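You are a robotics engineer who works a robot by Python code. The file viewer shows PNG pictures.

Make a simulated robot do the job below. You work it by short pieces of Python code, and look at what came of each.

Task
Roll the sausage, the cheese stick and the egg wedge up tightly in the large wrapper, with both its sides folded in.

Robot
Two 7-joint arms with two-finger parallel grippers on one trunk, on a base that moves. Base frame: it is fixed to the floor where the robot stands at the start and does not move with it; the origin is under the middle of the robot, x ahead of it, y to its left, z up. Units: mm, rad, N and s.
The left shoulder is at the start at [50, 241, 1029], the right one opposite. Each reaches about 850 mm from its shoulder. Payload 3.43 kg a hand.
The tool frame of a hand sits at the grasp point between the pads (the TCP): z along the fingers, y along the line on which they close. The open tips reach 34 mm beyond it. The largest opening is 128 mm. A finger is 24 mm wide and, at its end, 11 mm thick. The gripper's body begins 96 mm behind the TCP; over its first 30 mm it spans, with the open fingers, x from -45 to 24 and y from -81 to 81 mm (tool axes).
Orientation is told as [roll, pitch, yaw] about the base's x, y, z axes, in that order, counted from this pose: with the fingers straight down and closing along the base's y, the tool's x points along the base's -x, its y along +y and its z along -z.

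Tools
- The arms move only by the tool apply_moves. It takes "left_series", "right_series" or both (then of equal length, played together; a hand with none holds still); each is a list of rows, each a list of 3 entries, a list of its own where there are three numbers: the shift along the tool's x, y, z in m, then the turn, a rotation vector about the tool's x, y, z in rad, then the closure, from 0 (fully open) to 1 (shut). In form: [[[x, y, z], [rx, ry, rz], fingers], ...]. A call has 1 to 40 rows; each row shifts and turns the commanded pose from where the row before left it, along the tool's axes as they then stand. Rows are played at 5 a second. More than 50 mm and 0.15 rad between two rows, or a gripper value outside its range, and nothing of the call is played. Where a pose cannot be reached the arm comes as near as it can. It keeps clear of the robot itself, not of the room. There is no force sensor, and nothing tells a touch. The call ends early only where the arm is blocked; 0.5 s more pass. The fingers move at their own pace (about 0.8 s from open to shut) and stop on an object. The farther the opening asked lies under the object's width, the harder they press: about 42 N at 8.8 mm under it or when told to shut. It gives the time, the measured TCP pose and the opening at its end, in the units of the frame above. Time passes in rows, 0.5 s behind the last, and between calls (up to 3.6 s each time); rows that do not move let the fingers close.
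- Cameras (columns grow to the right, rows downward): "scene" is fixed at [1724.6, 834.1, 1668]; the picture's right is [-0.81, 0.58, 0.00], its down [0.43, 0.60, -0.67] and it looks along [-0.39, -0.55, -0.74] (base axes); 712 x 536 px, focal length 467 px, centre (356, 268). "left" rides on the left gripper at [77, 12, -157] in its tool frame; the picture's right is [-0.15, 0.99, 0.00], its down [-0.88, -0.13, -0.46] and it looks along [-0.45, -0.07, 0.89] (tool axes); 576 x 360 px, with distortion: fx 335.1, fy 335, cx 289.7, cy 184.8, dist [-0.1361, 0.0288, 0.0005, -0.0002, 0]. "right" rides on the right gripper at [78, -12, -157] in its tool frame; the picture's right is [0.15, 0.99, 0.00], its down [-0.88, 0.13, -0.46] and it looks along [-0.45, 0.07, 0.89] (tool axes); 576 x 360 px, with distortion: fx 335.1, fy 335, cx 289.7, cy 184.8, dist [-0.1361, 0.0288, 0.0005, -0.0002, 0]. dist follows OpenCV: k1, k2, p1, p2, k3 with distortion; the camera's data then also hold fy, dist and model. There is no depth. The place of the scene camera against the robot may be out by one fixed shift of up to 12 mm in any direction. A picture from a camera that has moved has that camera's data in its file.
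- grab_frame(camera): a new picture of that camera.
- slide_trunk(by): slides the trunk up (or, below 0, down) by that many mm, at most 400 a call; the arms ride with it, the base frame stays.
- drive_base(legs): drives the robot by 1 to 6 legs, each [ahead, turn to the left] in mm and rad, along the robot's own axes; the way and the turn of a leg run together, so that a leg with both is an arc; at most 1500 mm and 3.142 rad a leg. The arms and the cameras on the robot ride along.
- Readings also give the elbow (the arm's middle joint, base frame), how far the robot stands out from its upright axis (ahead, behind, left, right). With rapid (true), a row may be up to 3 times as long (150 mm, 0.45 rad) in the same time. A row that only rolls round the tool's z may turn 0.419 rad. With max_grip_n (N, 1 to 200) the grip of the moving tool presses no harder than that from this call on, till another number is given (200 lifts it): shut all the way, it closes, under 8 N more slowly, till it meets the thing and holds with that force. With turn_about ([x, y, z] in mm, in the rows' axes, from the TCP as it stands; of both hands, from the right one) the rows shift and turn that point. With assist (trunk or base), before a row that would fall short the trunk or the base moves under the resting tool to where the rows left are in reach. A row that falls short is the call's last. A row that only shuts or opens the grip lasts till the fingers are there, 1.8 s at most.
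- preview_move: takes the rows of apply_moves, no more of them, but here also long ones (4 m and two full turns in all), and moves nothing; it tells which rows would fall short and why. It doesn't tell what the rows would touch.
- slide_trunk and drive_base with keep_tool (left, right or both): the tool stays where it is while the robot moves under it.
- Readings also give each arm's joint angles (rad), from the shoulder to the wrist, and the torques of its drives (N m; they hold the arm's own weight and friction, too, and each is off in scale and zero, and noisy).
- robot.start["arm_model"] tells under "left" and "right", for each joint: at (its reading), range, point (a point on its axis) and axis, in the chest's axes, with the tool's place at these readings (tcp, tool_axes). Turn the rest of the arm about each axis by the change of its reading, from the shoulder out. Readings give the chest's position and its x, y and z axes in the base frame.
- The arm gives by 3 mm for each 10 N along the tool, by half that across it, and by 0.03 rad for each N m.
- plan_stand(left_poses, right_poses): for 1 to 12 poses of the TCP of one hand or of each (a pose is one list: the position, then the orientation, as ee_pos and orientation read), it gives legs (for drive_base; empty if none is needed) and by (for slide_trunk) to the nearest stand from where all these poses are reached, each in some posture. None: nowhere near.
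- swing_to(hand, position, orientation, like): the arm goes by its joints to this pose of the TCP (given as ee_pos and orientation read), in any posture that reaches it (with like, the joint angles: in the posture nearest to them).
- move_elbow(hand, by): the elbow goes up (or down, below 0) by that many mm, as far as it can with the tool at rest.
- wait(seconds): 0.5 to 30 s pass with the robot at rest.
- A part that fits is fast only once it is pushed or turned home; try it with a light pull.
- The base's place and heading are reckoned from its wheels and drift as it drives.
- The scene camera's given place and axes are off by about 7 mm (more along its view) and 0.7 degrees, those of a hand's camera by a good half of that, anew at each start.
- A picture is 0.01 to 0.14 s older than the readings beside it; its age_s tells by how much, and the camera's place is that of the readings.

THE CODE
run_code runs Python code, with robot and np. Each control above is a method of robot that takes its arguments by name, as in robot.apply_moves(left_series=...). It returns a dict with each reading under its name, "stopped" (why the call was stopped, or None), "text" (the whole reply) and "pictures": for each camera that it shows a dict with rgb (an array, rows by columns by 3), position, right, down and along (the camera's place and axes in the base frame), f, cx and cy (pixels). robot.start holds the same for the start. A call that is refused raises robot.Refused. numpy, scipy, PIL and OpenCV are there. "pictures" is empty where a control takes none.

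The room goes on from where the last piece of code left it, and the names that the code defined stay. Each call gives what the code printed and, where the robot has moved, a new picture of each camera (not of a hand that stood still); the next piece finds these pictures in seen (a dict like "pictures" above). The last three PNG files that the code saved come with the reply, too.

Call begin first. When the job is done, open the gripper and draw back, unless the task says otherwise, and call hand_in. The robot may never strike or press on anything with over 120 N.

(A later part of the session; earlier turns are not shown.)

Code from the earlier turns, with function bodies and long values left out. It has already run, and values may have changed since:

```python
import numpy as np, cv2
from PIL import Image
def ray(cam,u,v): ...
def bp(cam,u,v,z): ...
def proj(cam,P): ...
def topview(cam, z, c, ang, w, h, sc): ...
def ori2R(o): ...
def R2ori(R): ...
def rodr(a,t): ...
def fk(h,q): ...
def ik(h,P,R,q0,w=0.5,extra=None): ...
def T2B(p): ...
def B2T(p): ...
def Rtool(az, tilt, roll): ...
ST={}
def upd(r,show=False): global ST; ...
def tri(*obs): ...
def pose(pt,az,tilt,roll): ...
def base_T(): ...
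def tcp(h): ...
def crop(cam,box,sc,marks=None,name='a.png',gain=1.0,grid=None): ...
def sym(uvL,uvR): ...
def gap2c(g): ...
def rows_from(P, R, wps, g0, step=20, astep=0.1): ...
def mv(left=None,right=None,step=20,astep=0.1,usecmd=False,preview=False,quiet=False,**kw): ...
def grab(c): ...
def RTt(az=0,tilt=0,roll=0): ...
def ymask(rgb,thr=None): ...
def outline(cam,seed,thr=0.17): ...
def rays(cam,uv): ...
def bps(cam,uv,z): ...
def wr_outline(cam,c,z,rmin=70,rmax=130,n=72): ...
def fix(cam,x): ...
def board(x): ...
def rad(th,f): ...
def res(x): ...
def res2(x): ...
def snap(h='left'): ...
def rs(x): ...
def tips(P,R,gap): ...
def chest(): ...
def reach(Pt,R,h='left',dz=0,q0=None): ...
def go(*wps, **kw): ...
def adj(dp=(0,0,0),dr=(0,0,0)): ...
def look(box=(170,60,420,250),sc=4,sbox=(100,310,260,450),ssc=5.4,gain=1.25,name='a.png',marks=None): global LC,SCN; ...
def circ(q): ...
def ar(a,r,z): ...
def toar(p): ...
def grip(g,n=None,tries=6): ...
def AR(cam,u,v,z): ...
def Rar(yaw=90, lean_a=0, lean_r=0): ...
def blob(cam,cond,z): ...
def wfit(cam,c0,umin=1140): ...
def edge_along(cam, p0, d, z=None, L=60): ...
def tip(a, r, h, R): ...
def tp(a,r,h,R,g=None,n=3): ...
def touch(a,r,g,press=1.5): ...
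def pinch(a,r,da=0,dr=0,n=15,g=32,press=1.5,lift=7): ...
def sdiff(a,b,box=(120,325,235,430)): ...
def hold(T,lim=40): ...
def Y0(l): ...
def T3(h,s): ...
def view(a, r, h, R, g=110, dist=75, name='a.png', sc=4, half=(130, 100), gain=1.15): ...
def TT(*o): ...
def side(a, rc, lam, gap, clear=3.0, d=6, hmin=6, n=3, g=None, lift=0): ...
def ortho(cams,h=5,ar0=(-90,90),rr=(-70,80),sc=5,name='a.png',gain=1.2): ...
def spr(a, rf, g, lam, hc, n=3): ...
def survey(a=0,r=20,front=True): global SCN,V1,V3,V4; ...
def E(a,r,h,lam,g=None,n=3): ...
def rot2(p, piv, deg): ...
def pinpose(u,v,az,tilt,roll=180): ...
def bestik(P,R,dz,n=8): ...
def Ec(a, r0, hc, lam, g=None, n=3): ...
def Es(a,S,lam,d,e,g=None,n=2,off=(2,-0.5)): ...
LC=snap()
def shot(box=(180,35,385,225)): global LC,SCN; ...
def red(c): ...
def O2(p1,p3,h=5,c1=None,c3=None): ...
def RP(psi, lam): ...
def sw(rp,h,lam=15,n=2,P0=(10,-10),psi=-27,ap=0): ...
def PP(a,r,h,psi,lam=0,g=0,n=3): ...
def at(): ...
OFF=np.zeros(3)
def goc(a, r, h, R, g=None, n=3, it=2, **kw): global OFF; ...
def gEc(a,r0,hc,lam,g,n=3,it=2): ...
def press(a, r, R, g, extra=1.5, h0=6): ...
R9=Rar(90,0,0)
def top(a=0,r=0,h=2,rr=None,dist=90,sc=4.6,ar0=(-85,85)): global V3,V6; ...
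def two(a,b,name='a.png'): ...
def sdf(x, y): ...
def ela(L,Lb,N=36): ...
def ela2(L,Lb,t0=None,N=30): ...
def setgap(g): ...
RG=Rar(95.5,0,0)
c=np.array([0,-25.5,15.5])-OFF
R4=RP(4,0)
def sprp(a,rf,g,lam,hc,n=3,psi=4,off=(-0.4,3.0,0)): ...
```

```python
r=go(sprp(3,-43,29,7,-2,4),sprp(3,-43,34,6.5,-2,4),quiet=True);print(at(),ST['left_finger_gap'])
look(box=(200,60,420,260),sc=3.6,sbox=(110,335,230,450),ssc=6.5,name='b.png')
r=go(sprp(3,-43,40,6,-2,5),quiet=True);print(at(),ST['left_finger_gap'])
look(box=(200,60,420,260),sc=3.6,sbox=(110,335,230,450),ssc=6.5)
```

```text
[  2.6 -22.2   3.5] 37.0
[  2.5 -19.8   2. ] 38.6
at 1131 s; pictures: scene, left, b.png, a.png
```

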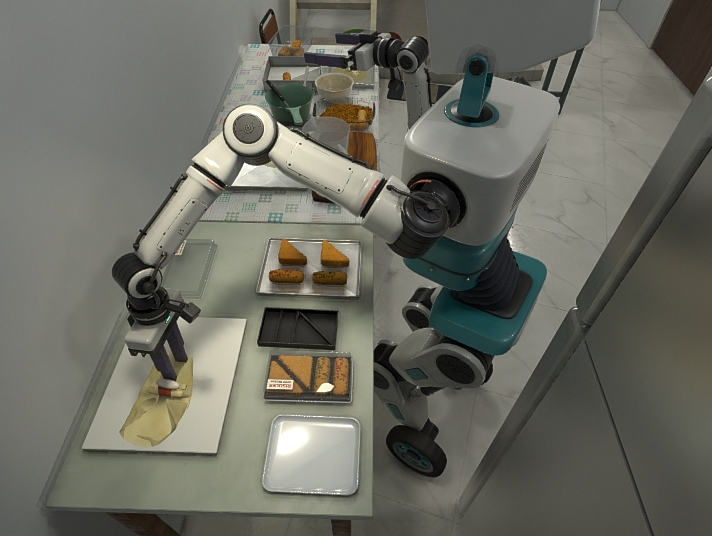

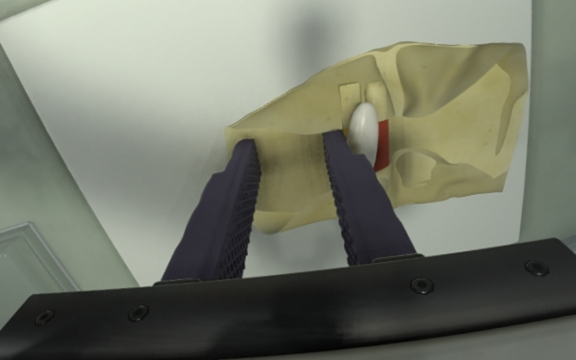

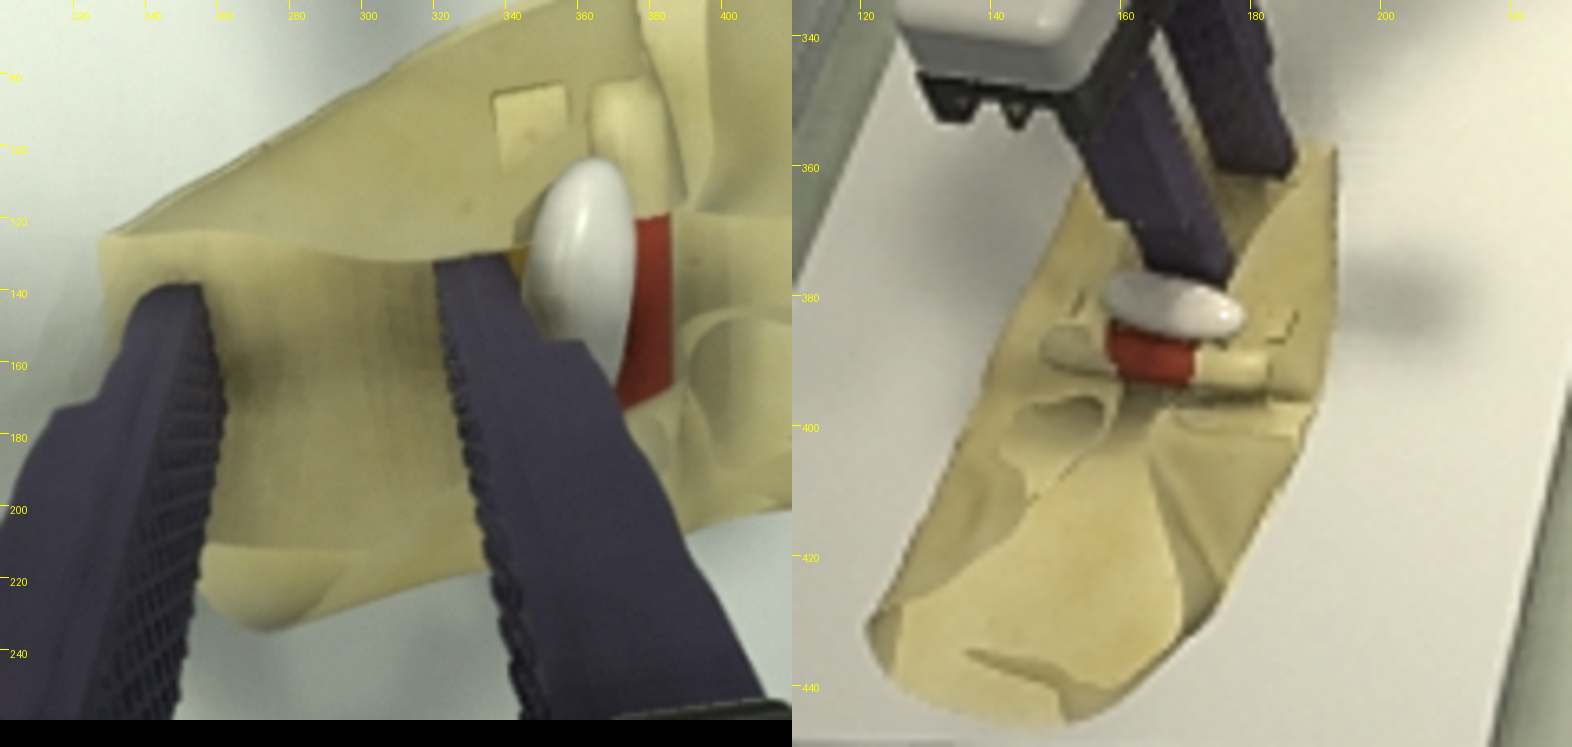

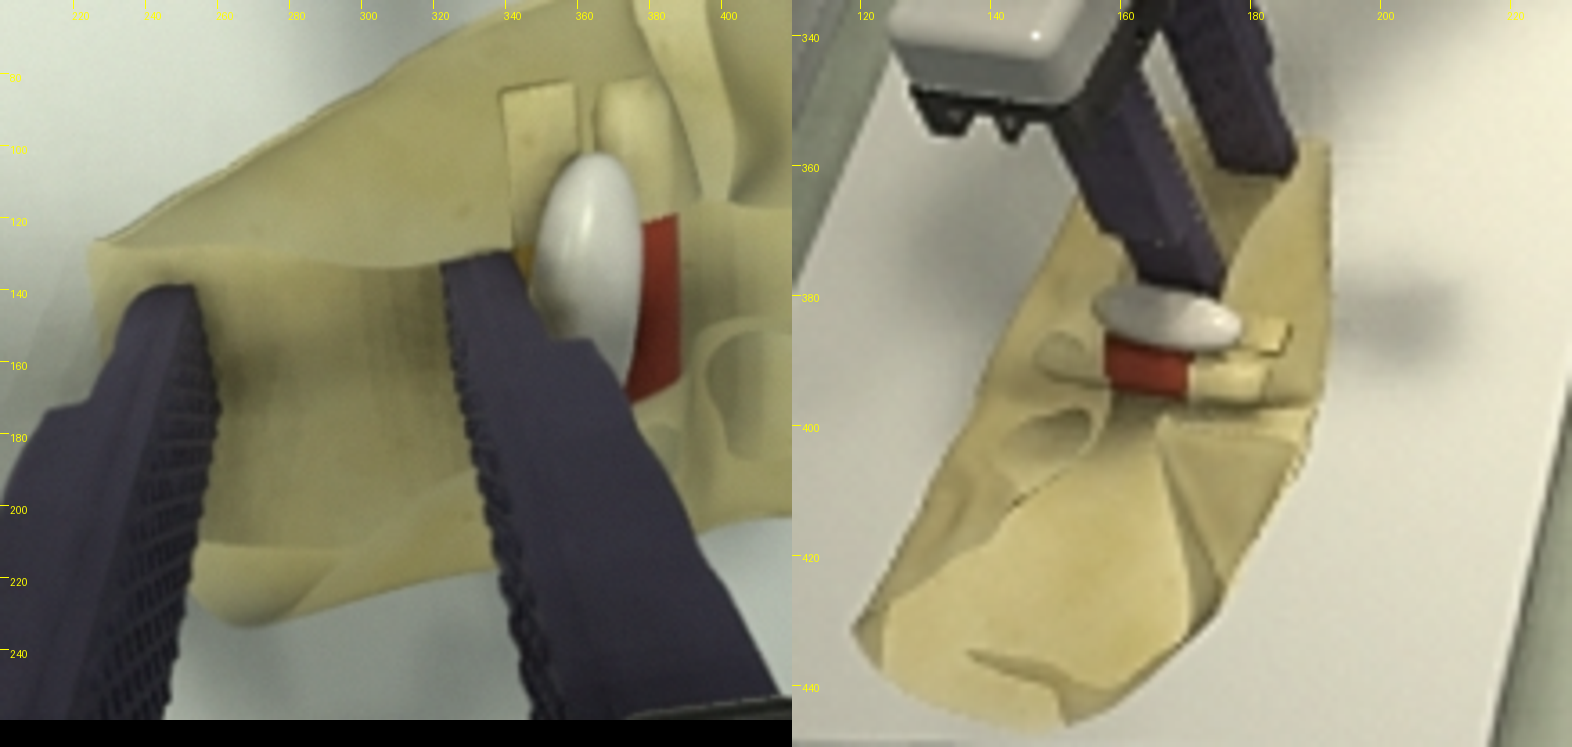

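```python
r=go(sprp(3,-43,44,5.7,-2,4),quiet=True);print(at(),ST['left_finger_gap'])
look(box=(200,60,420,260),sc=3.6,sbox=(110,335,230,450),ssc=6.5,name='b.png')
r=go(sprp(3,-43,36,6.5,-2,4),quiet=True);print(at(),ST['left_finger_gap'])
r=go(sprp(3,-55,36,6.5,-2.5,6),sprp(4,-75,36,6.5,-2.5,8),quiet=True);print(at(),ST['left_finger_gap'])
r=go(sprp(4,-76,36,6.5,8,3),sprp(4,-78,36,6.5,50,4),quiet=True)
r=go(tp(0,-10,95,R9,110,3),quiet=True,astep=0.14)
top(0,5,h=10,dist=70,rr=(-100,115))
```

```text
[  2.1 -18.7   2.8] 43.6
[  2.4 -19.5   3.7] 34.4
[  3.3 -51.2   2.3] 35.9
at 1144 s; pictures: scene, left, b.png, a.png
```

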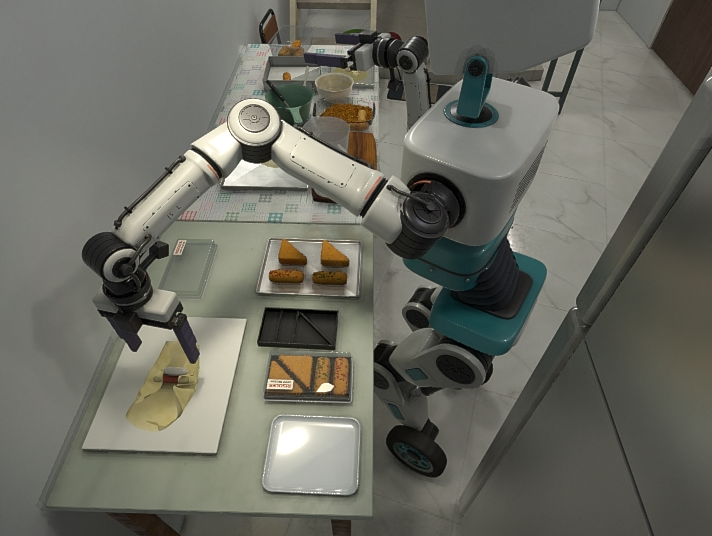

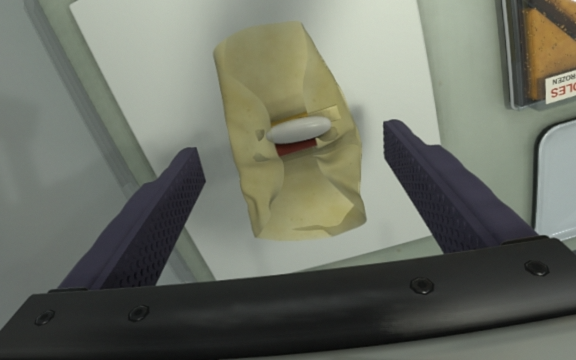

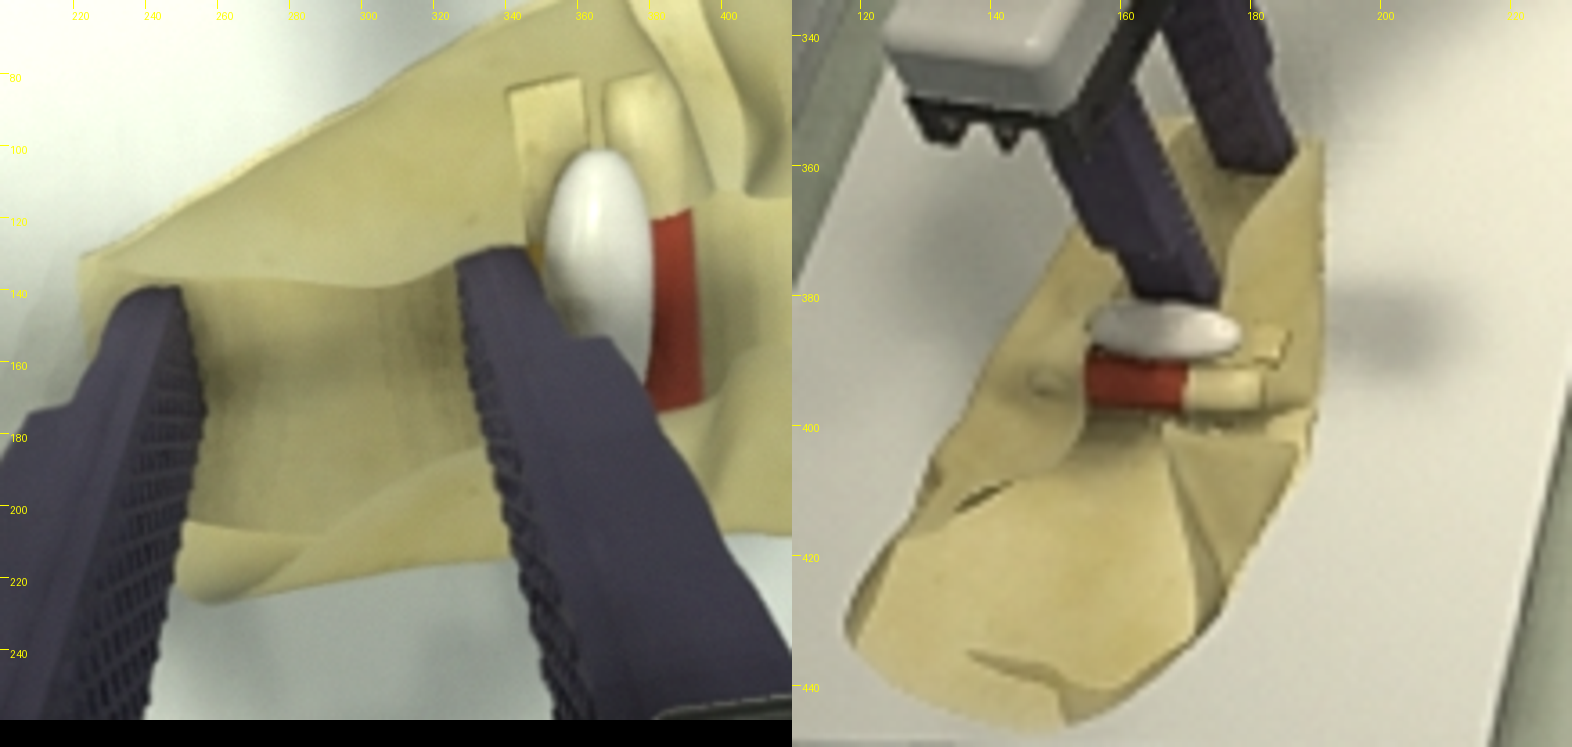

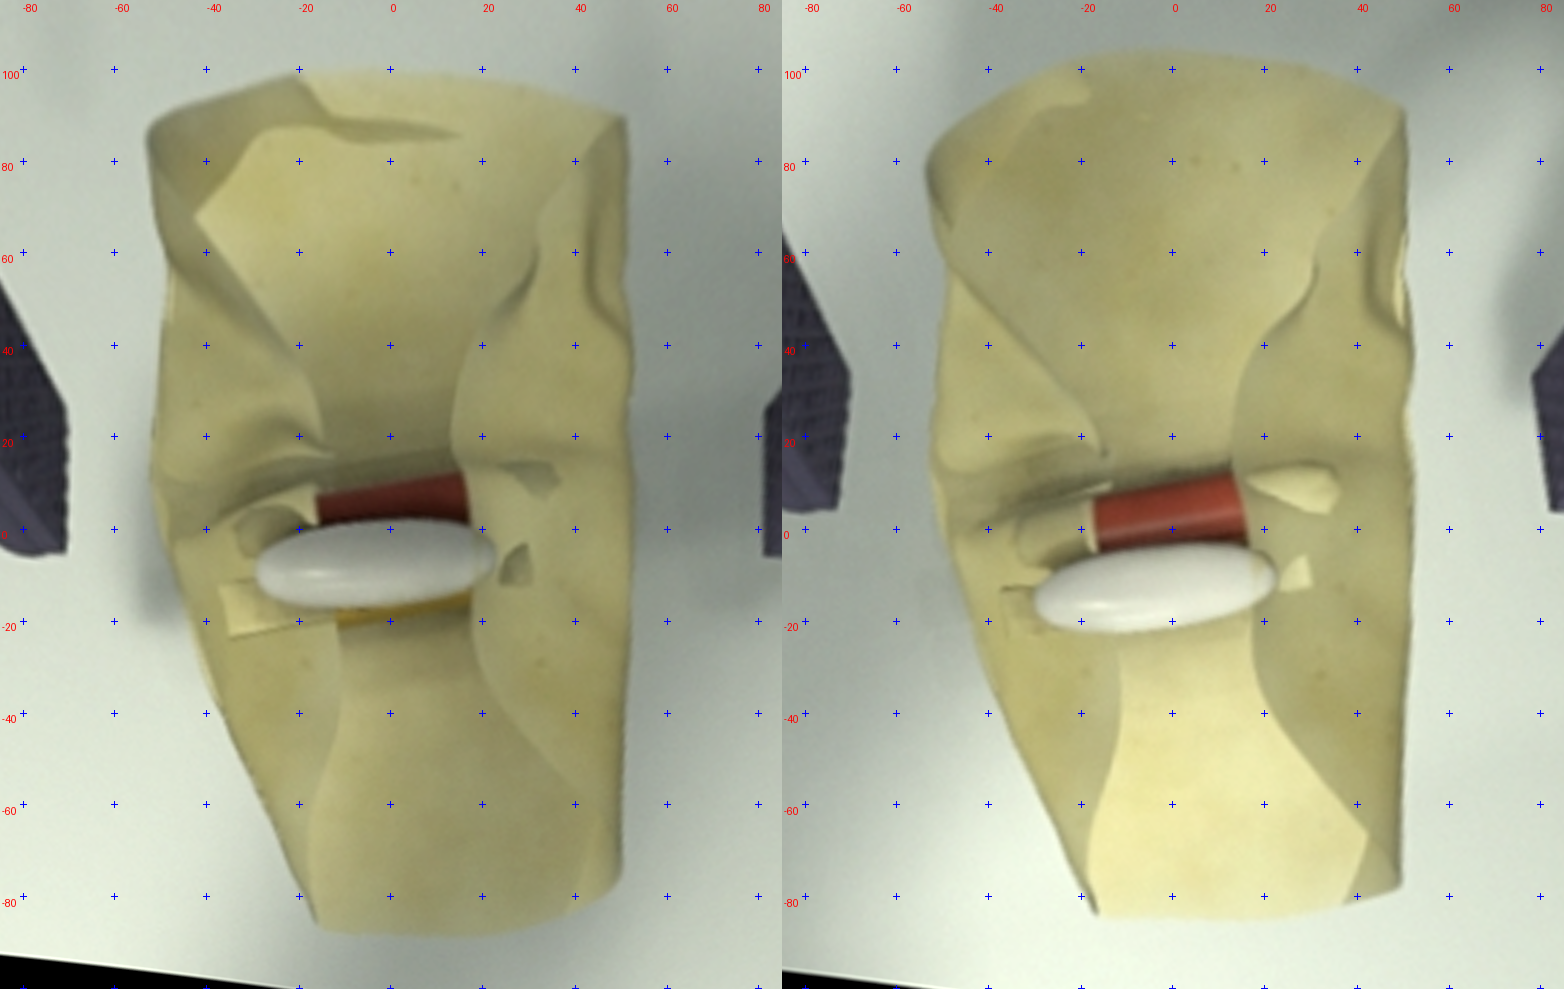

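```python
R5=RP(6,0)
r=go(tp(8,-68,90,R5,23,3),quiet=True,astep=0.14);setgap(23)
goc(8,-68,20,R5,23,n=4,it=1)
c=press(8,-68,R5,23,extra=1.3)
look(box=(200,60,420,260),sc=3.6,sbox=(120,315,240,430),ssc=6.5,name='b.png')
r=go(tp(c[0]-0.6,c[1]+5.5,c[2],R5,12,5),max_grip_n=15,quiet=True)
r=go(tp(c[0]-1.1,c[1]+10.5,c[2]+0.3,R5,0,4),tp(c[0]-1.1,c[1]+10.5,c[2]+0.3,R5,0,3),quiet=True);print(at(),ST['left_finger_gap'])
r=go(tp(c[0]-1.3,c[1]+12,7,R5,0,3),quiet=True);print(at(),ST['left_finger_gap'])
look(box=(200,60,420,260),sc=3.6,sbox=(120,315,240,430),ssc=6.5)
```

```text
gap set 23.0
at [  9.1 -68.6  18.6] off [ 0.7  2.5 -2. ] gap 23.0
at [  8.1 -67.9   6.3] off [ 0.8  2.6 -1.7] gap 23.0
pressed [  7.6 -68.1  -0.1] cmd -0.6 free offset -1.7
[  6.9 -58.9   0.5] 1.3
[  7.2 -56.8   4.8] 1.3
at 1157 s; pictures: scene, left, b.png, a.png
```

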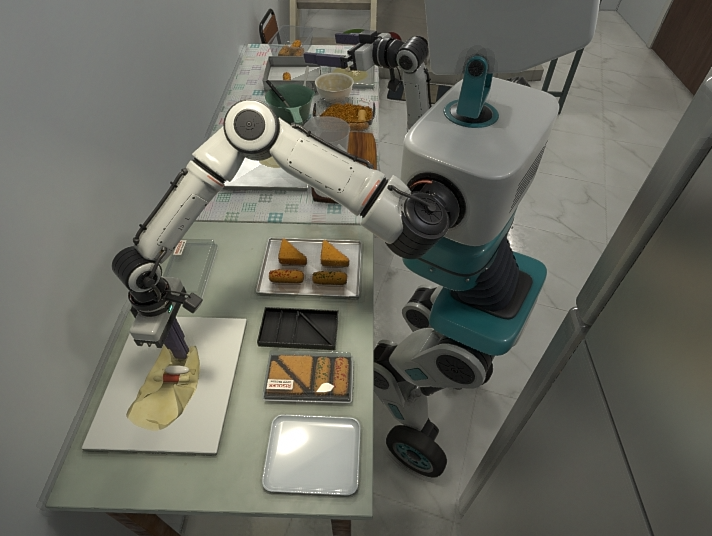

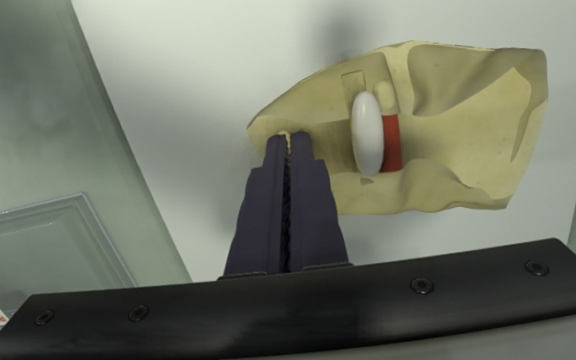

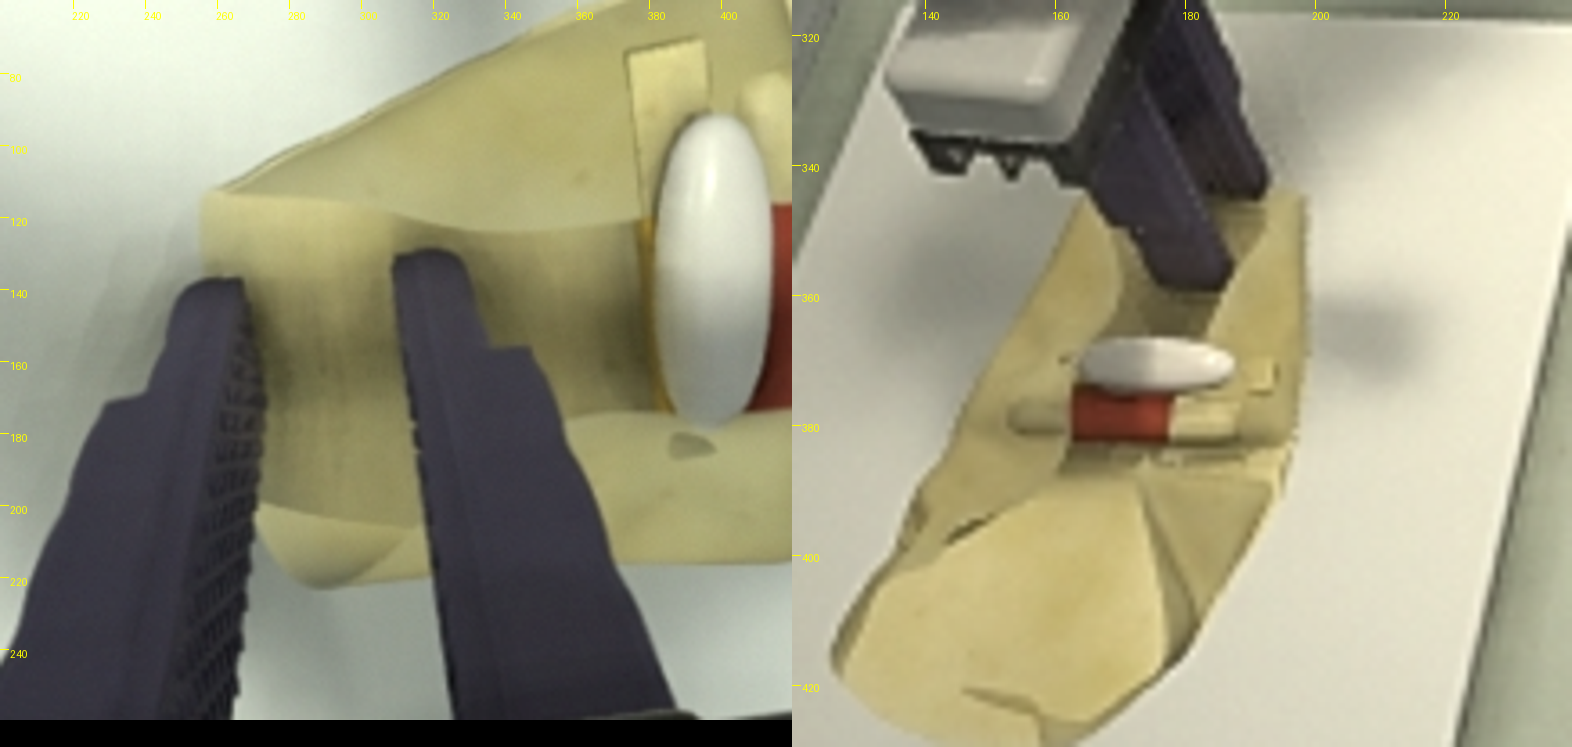

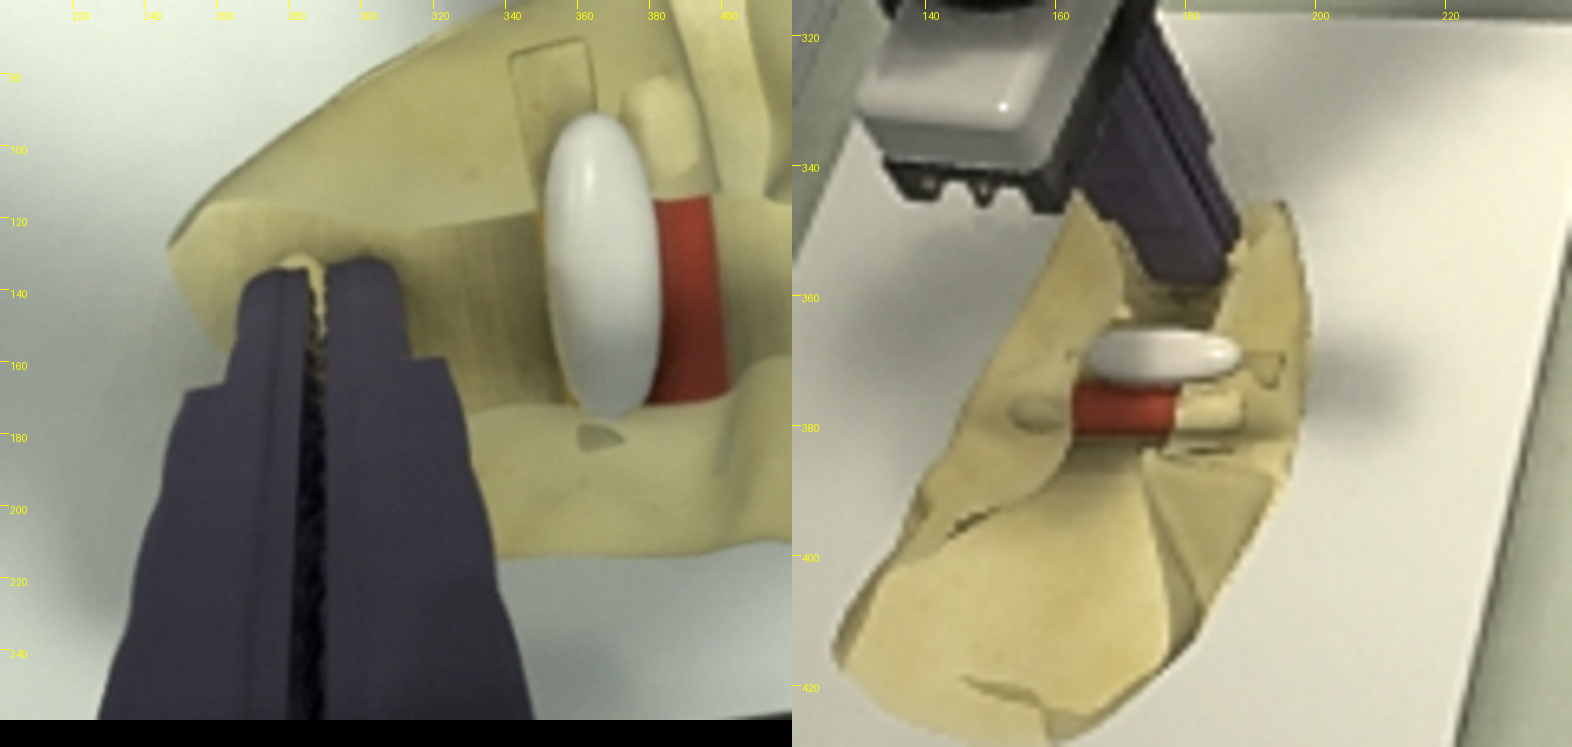

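```python
def W(r_,h,lam,g=0,n=3,a0=7.2,r0=-57,psi=6,off=(0.3,2.3,-1)):
    return tp(a0-np.tan(np.radians(psi))*(r_-r0)-off[0],r_-off[1],h-off[2],RP(psi,lam),g,n)
r=go(W(-53,14,-8),W(-46,24,-16),W(-36,31,-25),W(-26,34,-33),quiet=True);print(at(),ST['left_finger_gap'])
look(box=(180,40,420,260),sc=3.6,sbox=(110,315,240,440),ssc=6.2)
```

```text
[  2.9 -25.4  33.2] 1.3
at 1161 s; pictures: scene, left, a.png
```

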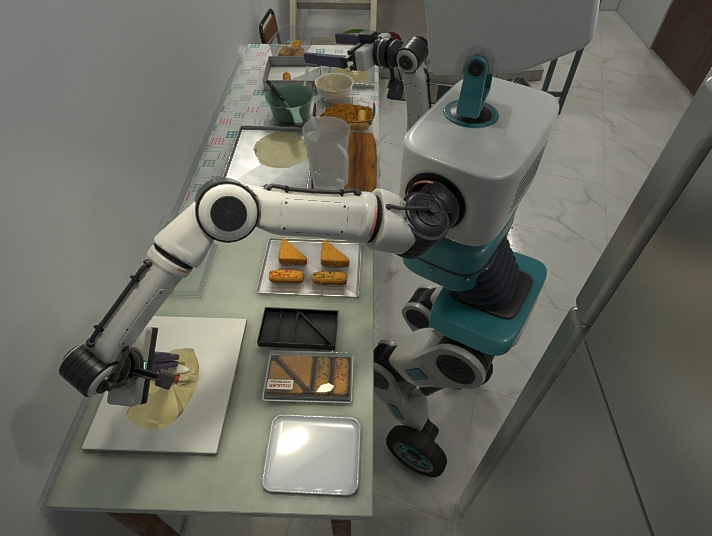

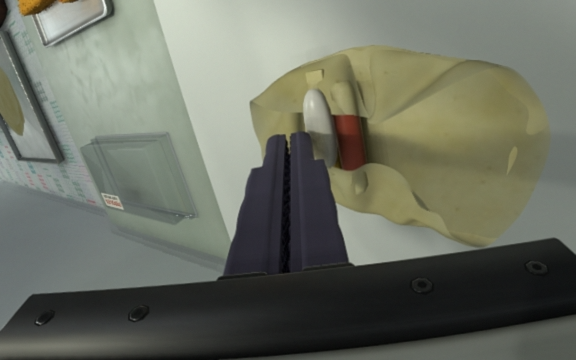

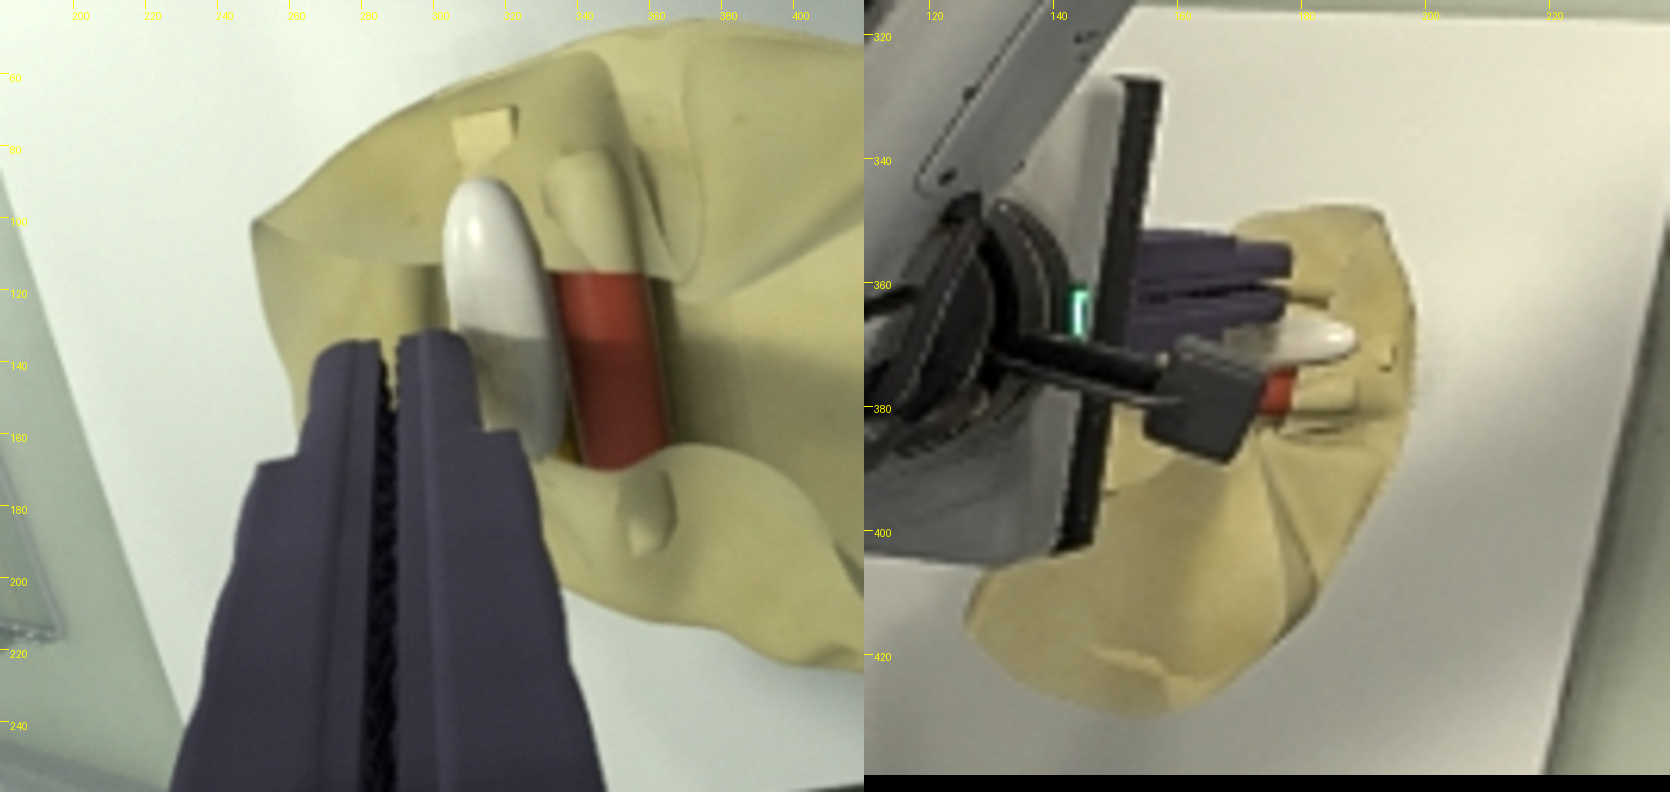

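```python
print(at())
```

```text
[  2.9 -25.4  33.2]
at 1161 s; pictures: none, as the robot has not moved
```

```python
look(); print(ST['left_finger_gap'])
Image.fromarray(LC['rgb']).resize((1152,720),Image.LANCZOS).save('b.png')
```

```text
1.3
at 1164 s; pictures: a.png, b.png
```

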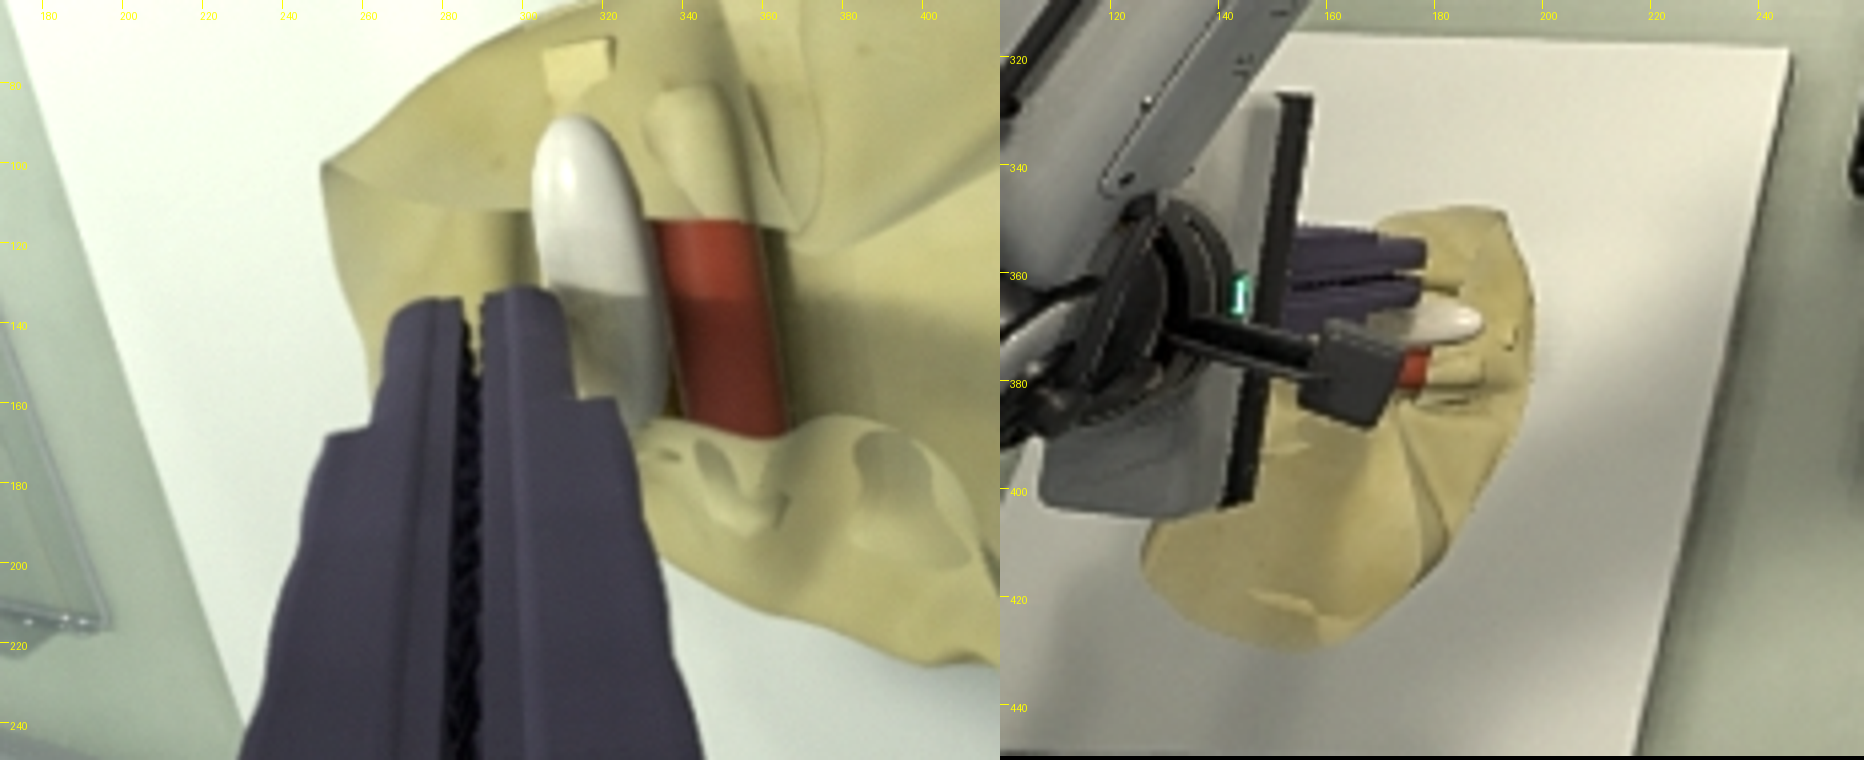

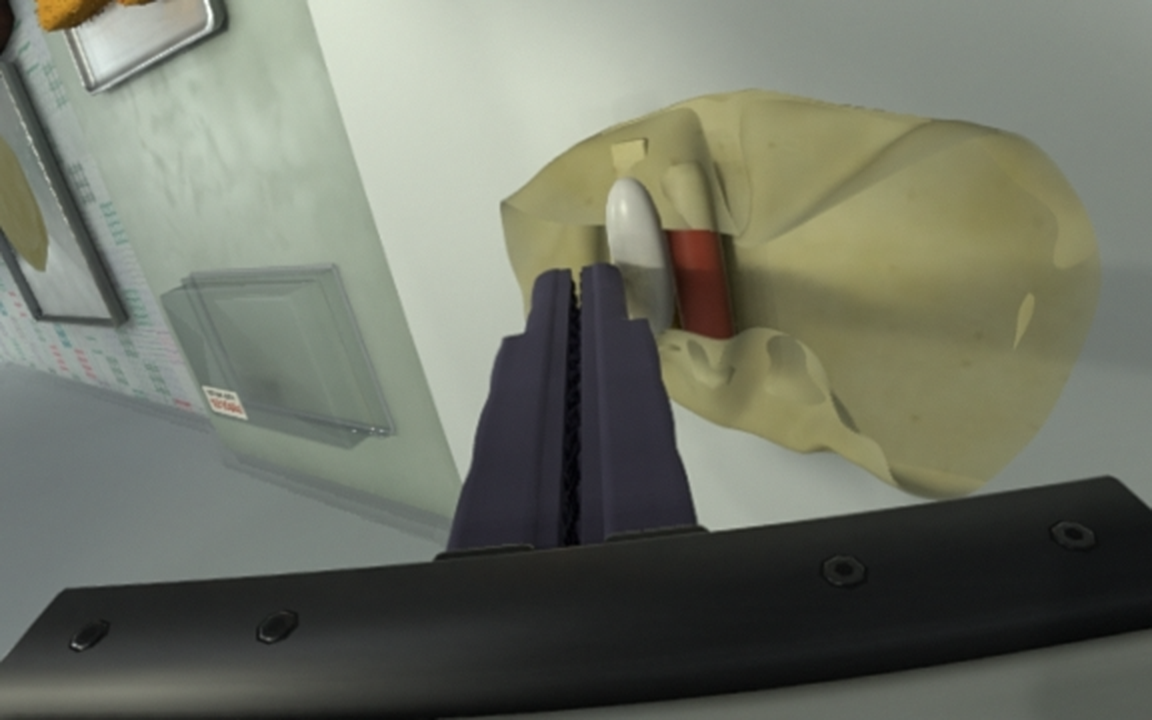

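```python
go(W(-20,34.5,-39),W(-16,34,-43),quiet=True);print(at(),ST['left_finger_gap'])
look()
```

```text
[  3.6 -16.2  34.4] 1.3
at 1165 s; pictures: scene, left, a.png
```

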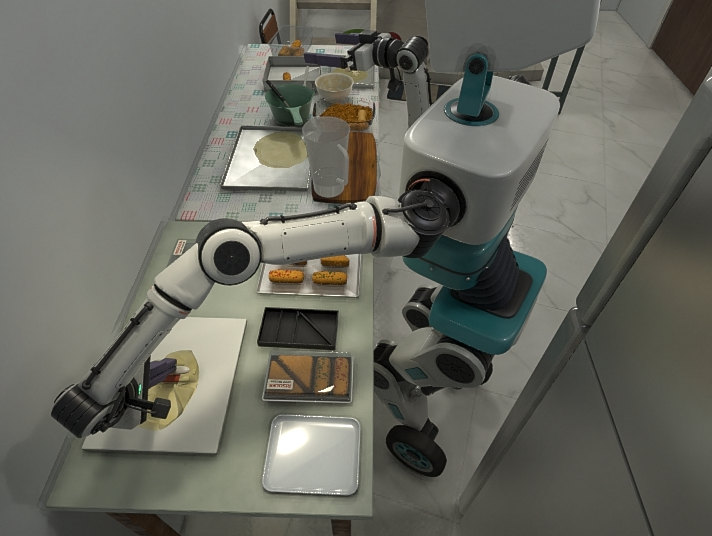

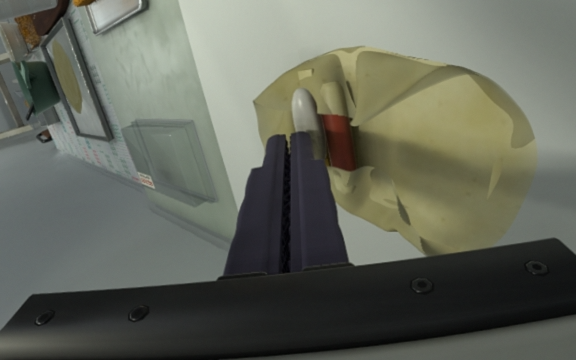

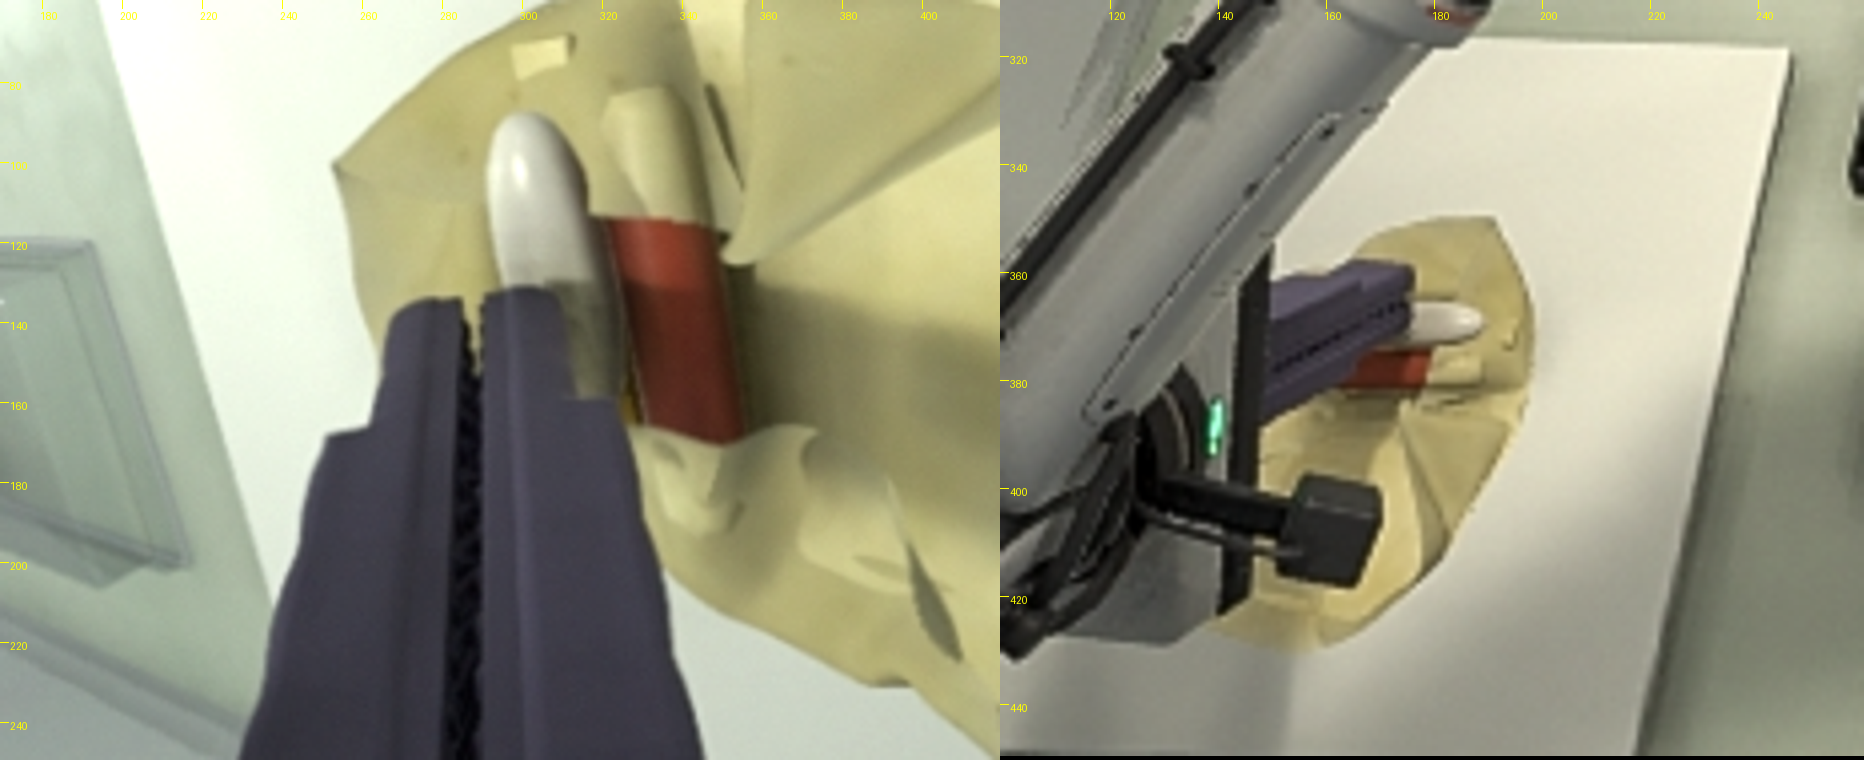

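```python
go(W(-12,33.5,-47),W(-9,32,-50),quiet=True);print(at(),ST['left_finger_gap'])
look()
```

```text
[ 2.5 -8.3 32.2] 1.3
at 1167 s; pictures: scene, left, a.png
```

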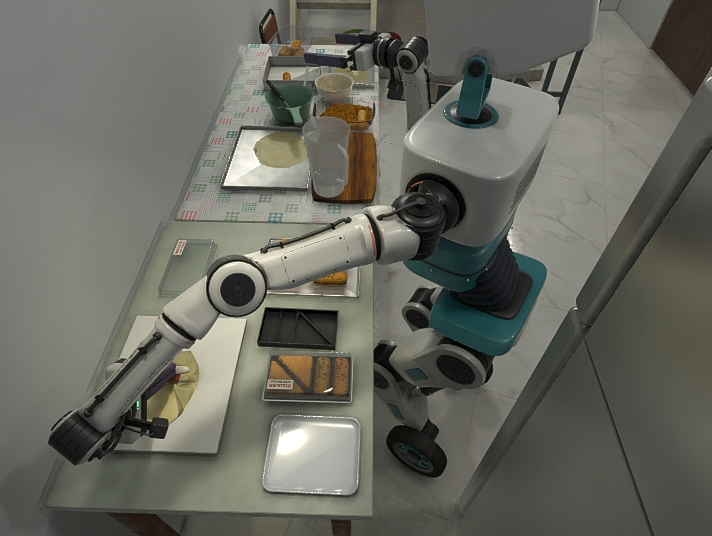

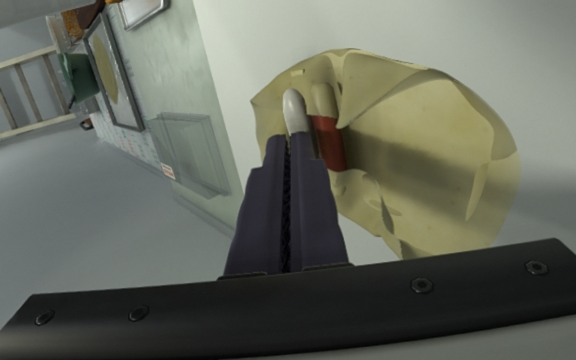

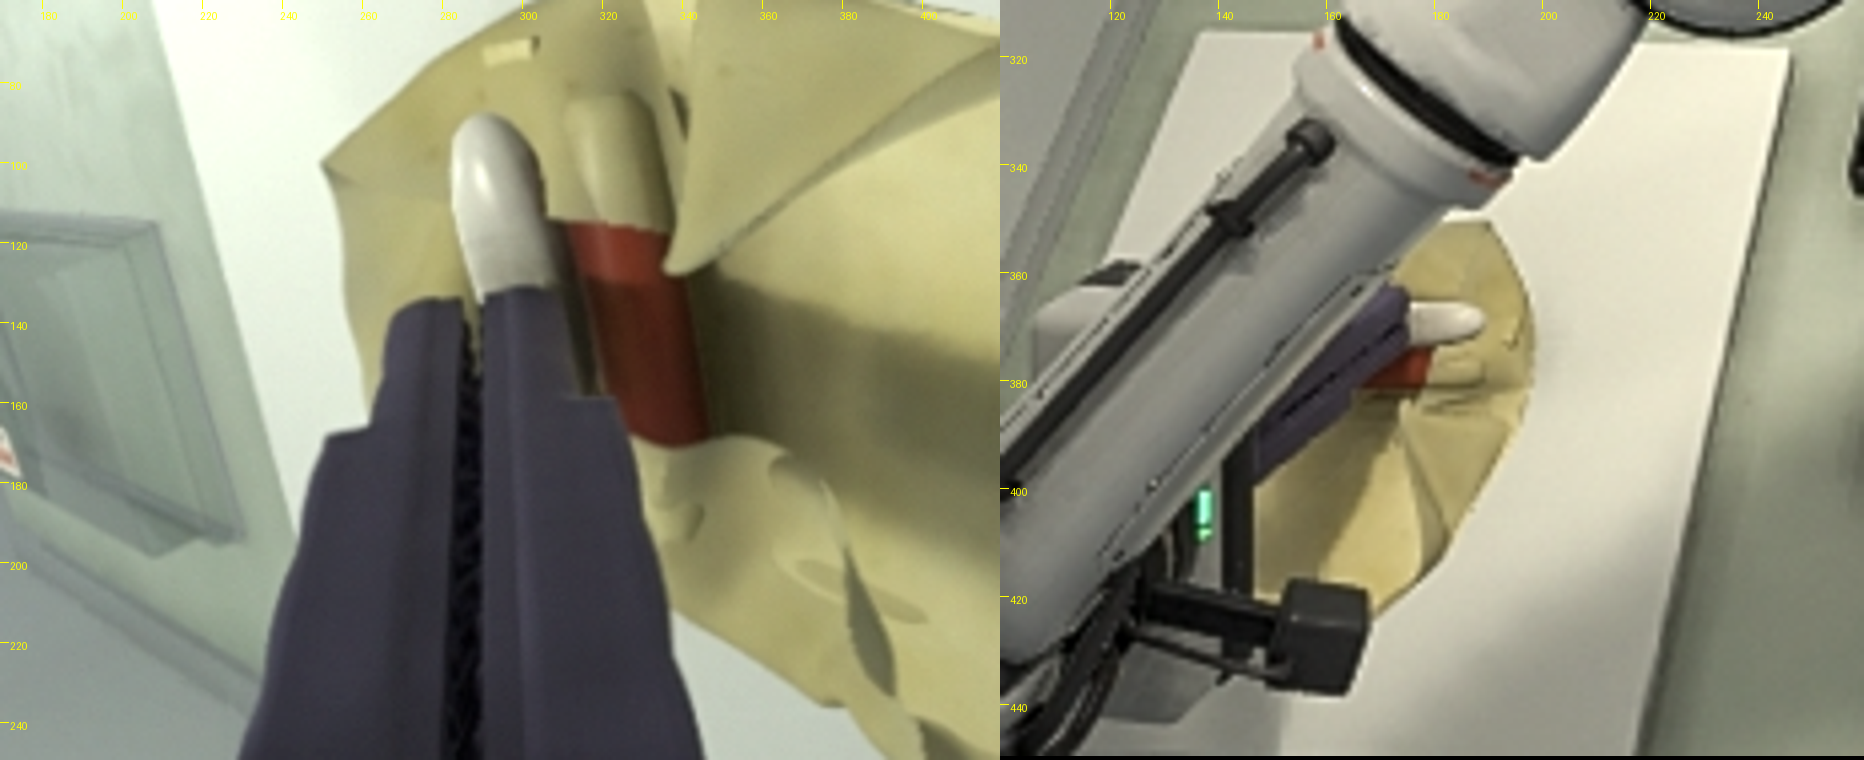

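```python
go(W(-4.5,31,-52),quiet=True);print(at(),ST['left_finger_gap'])
look(box=(190,30,420,220))
```

```text
[ 2.1 -3.8 31.1] 1.3
at 1168 s; pictures: scene, left, a.png
```

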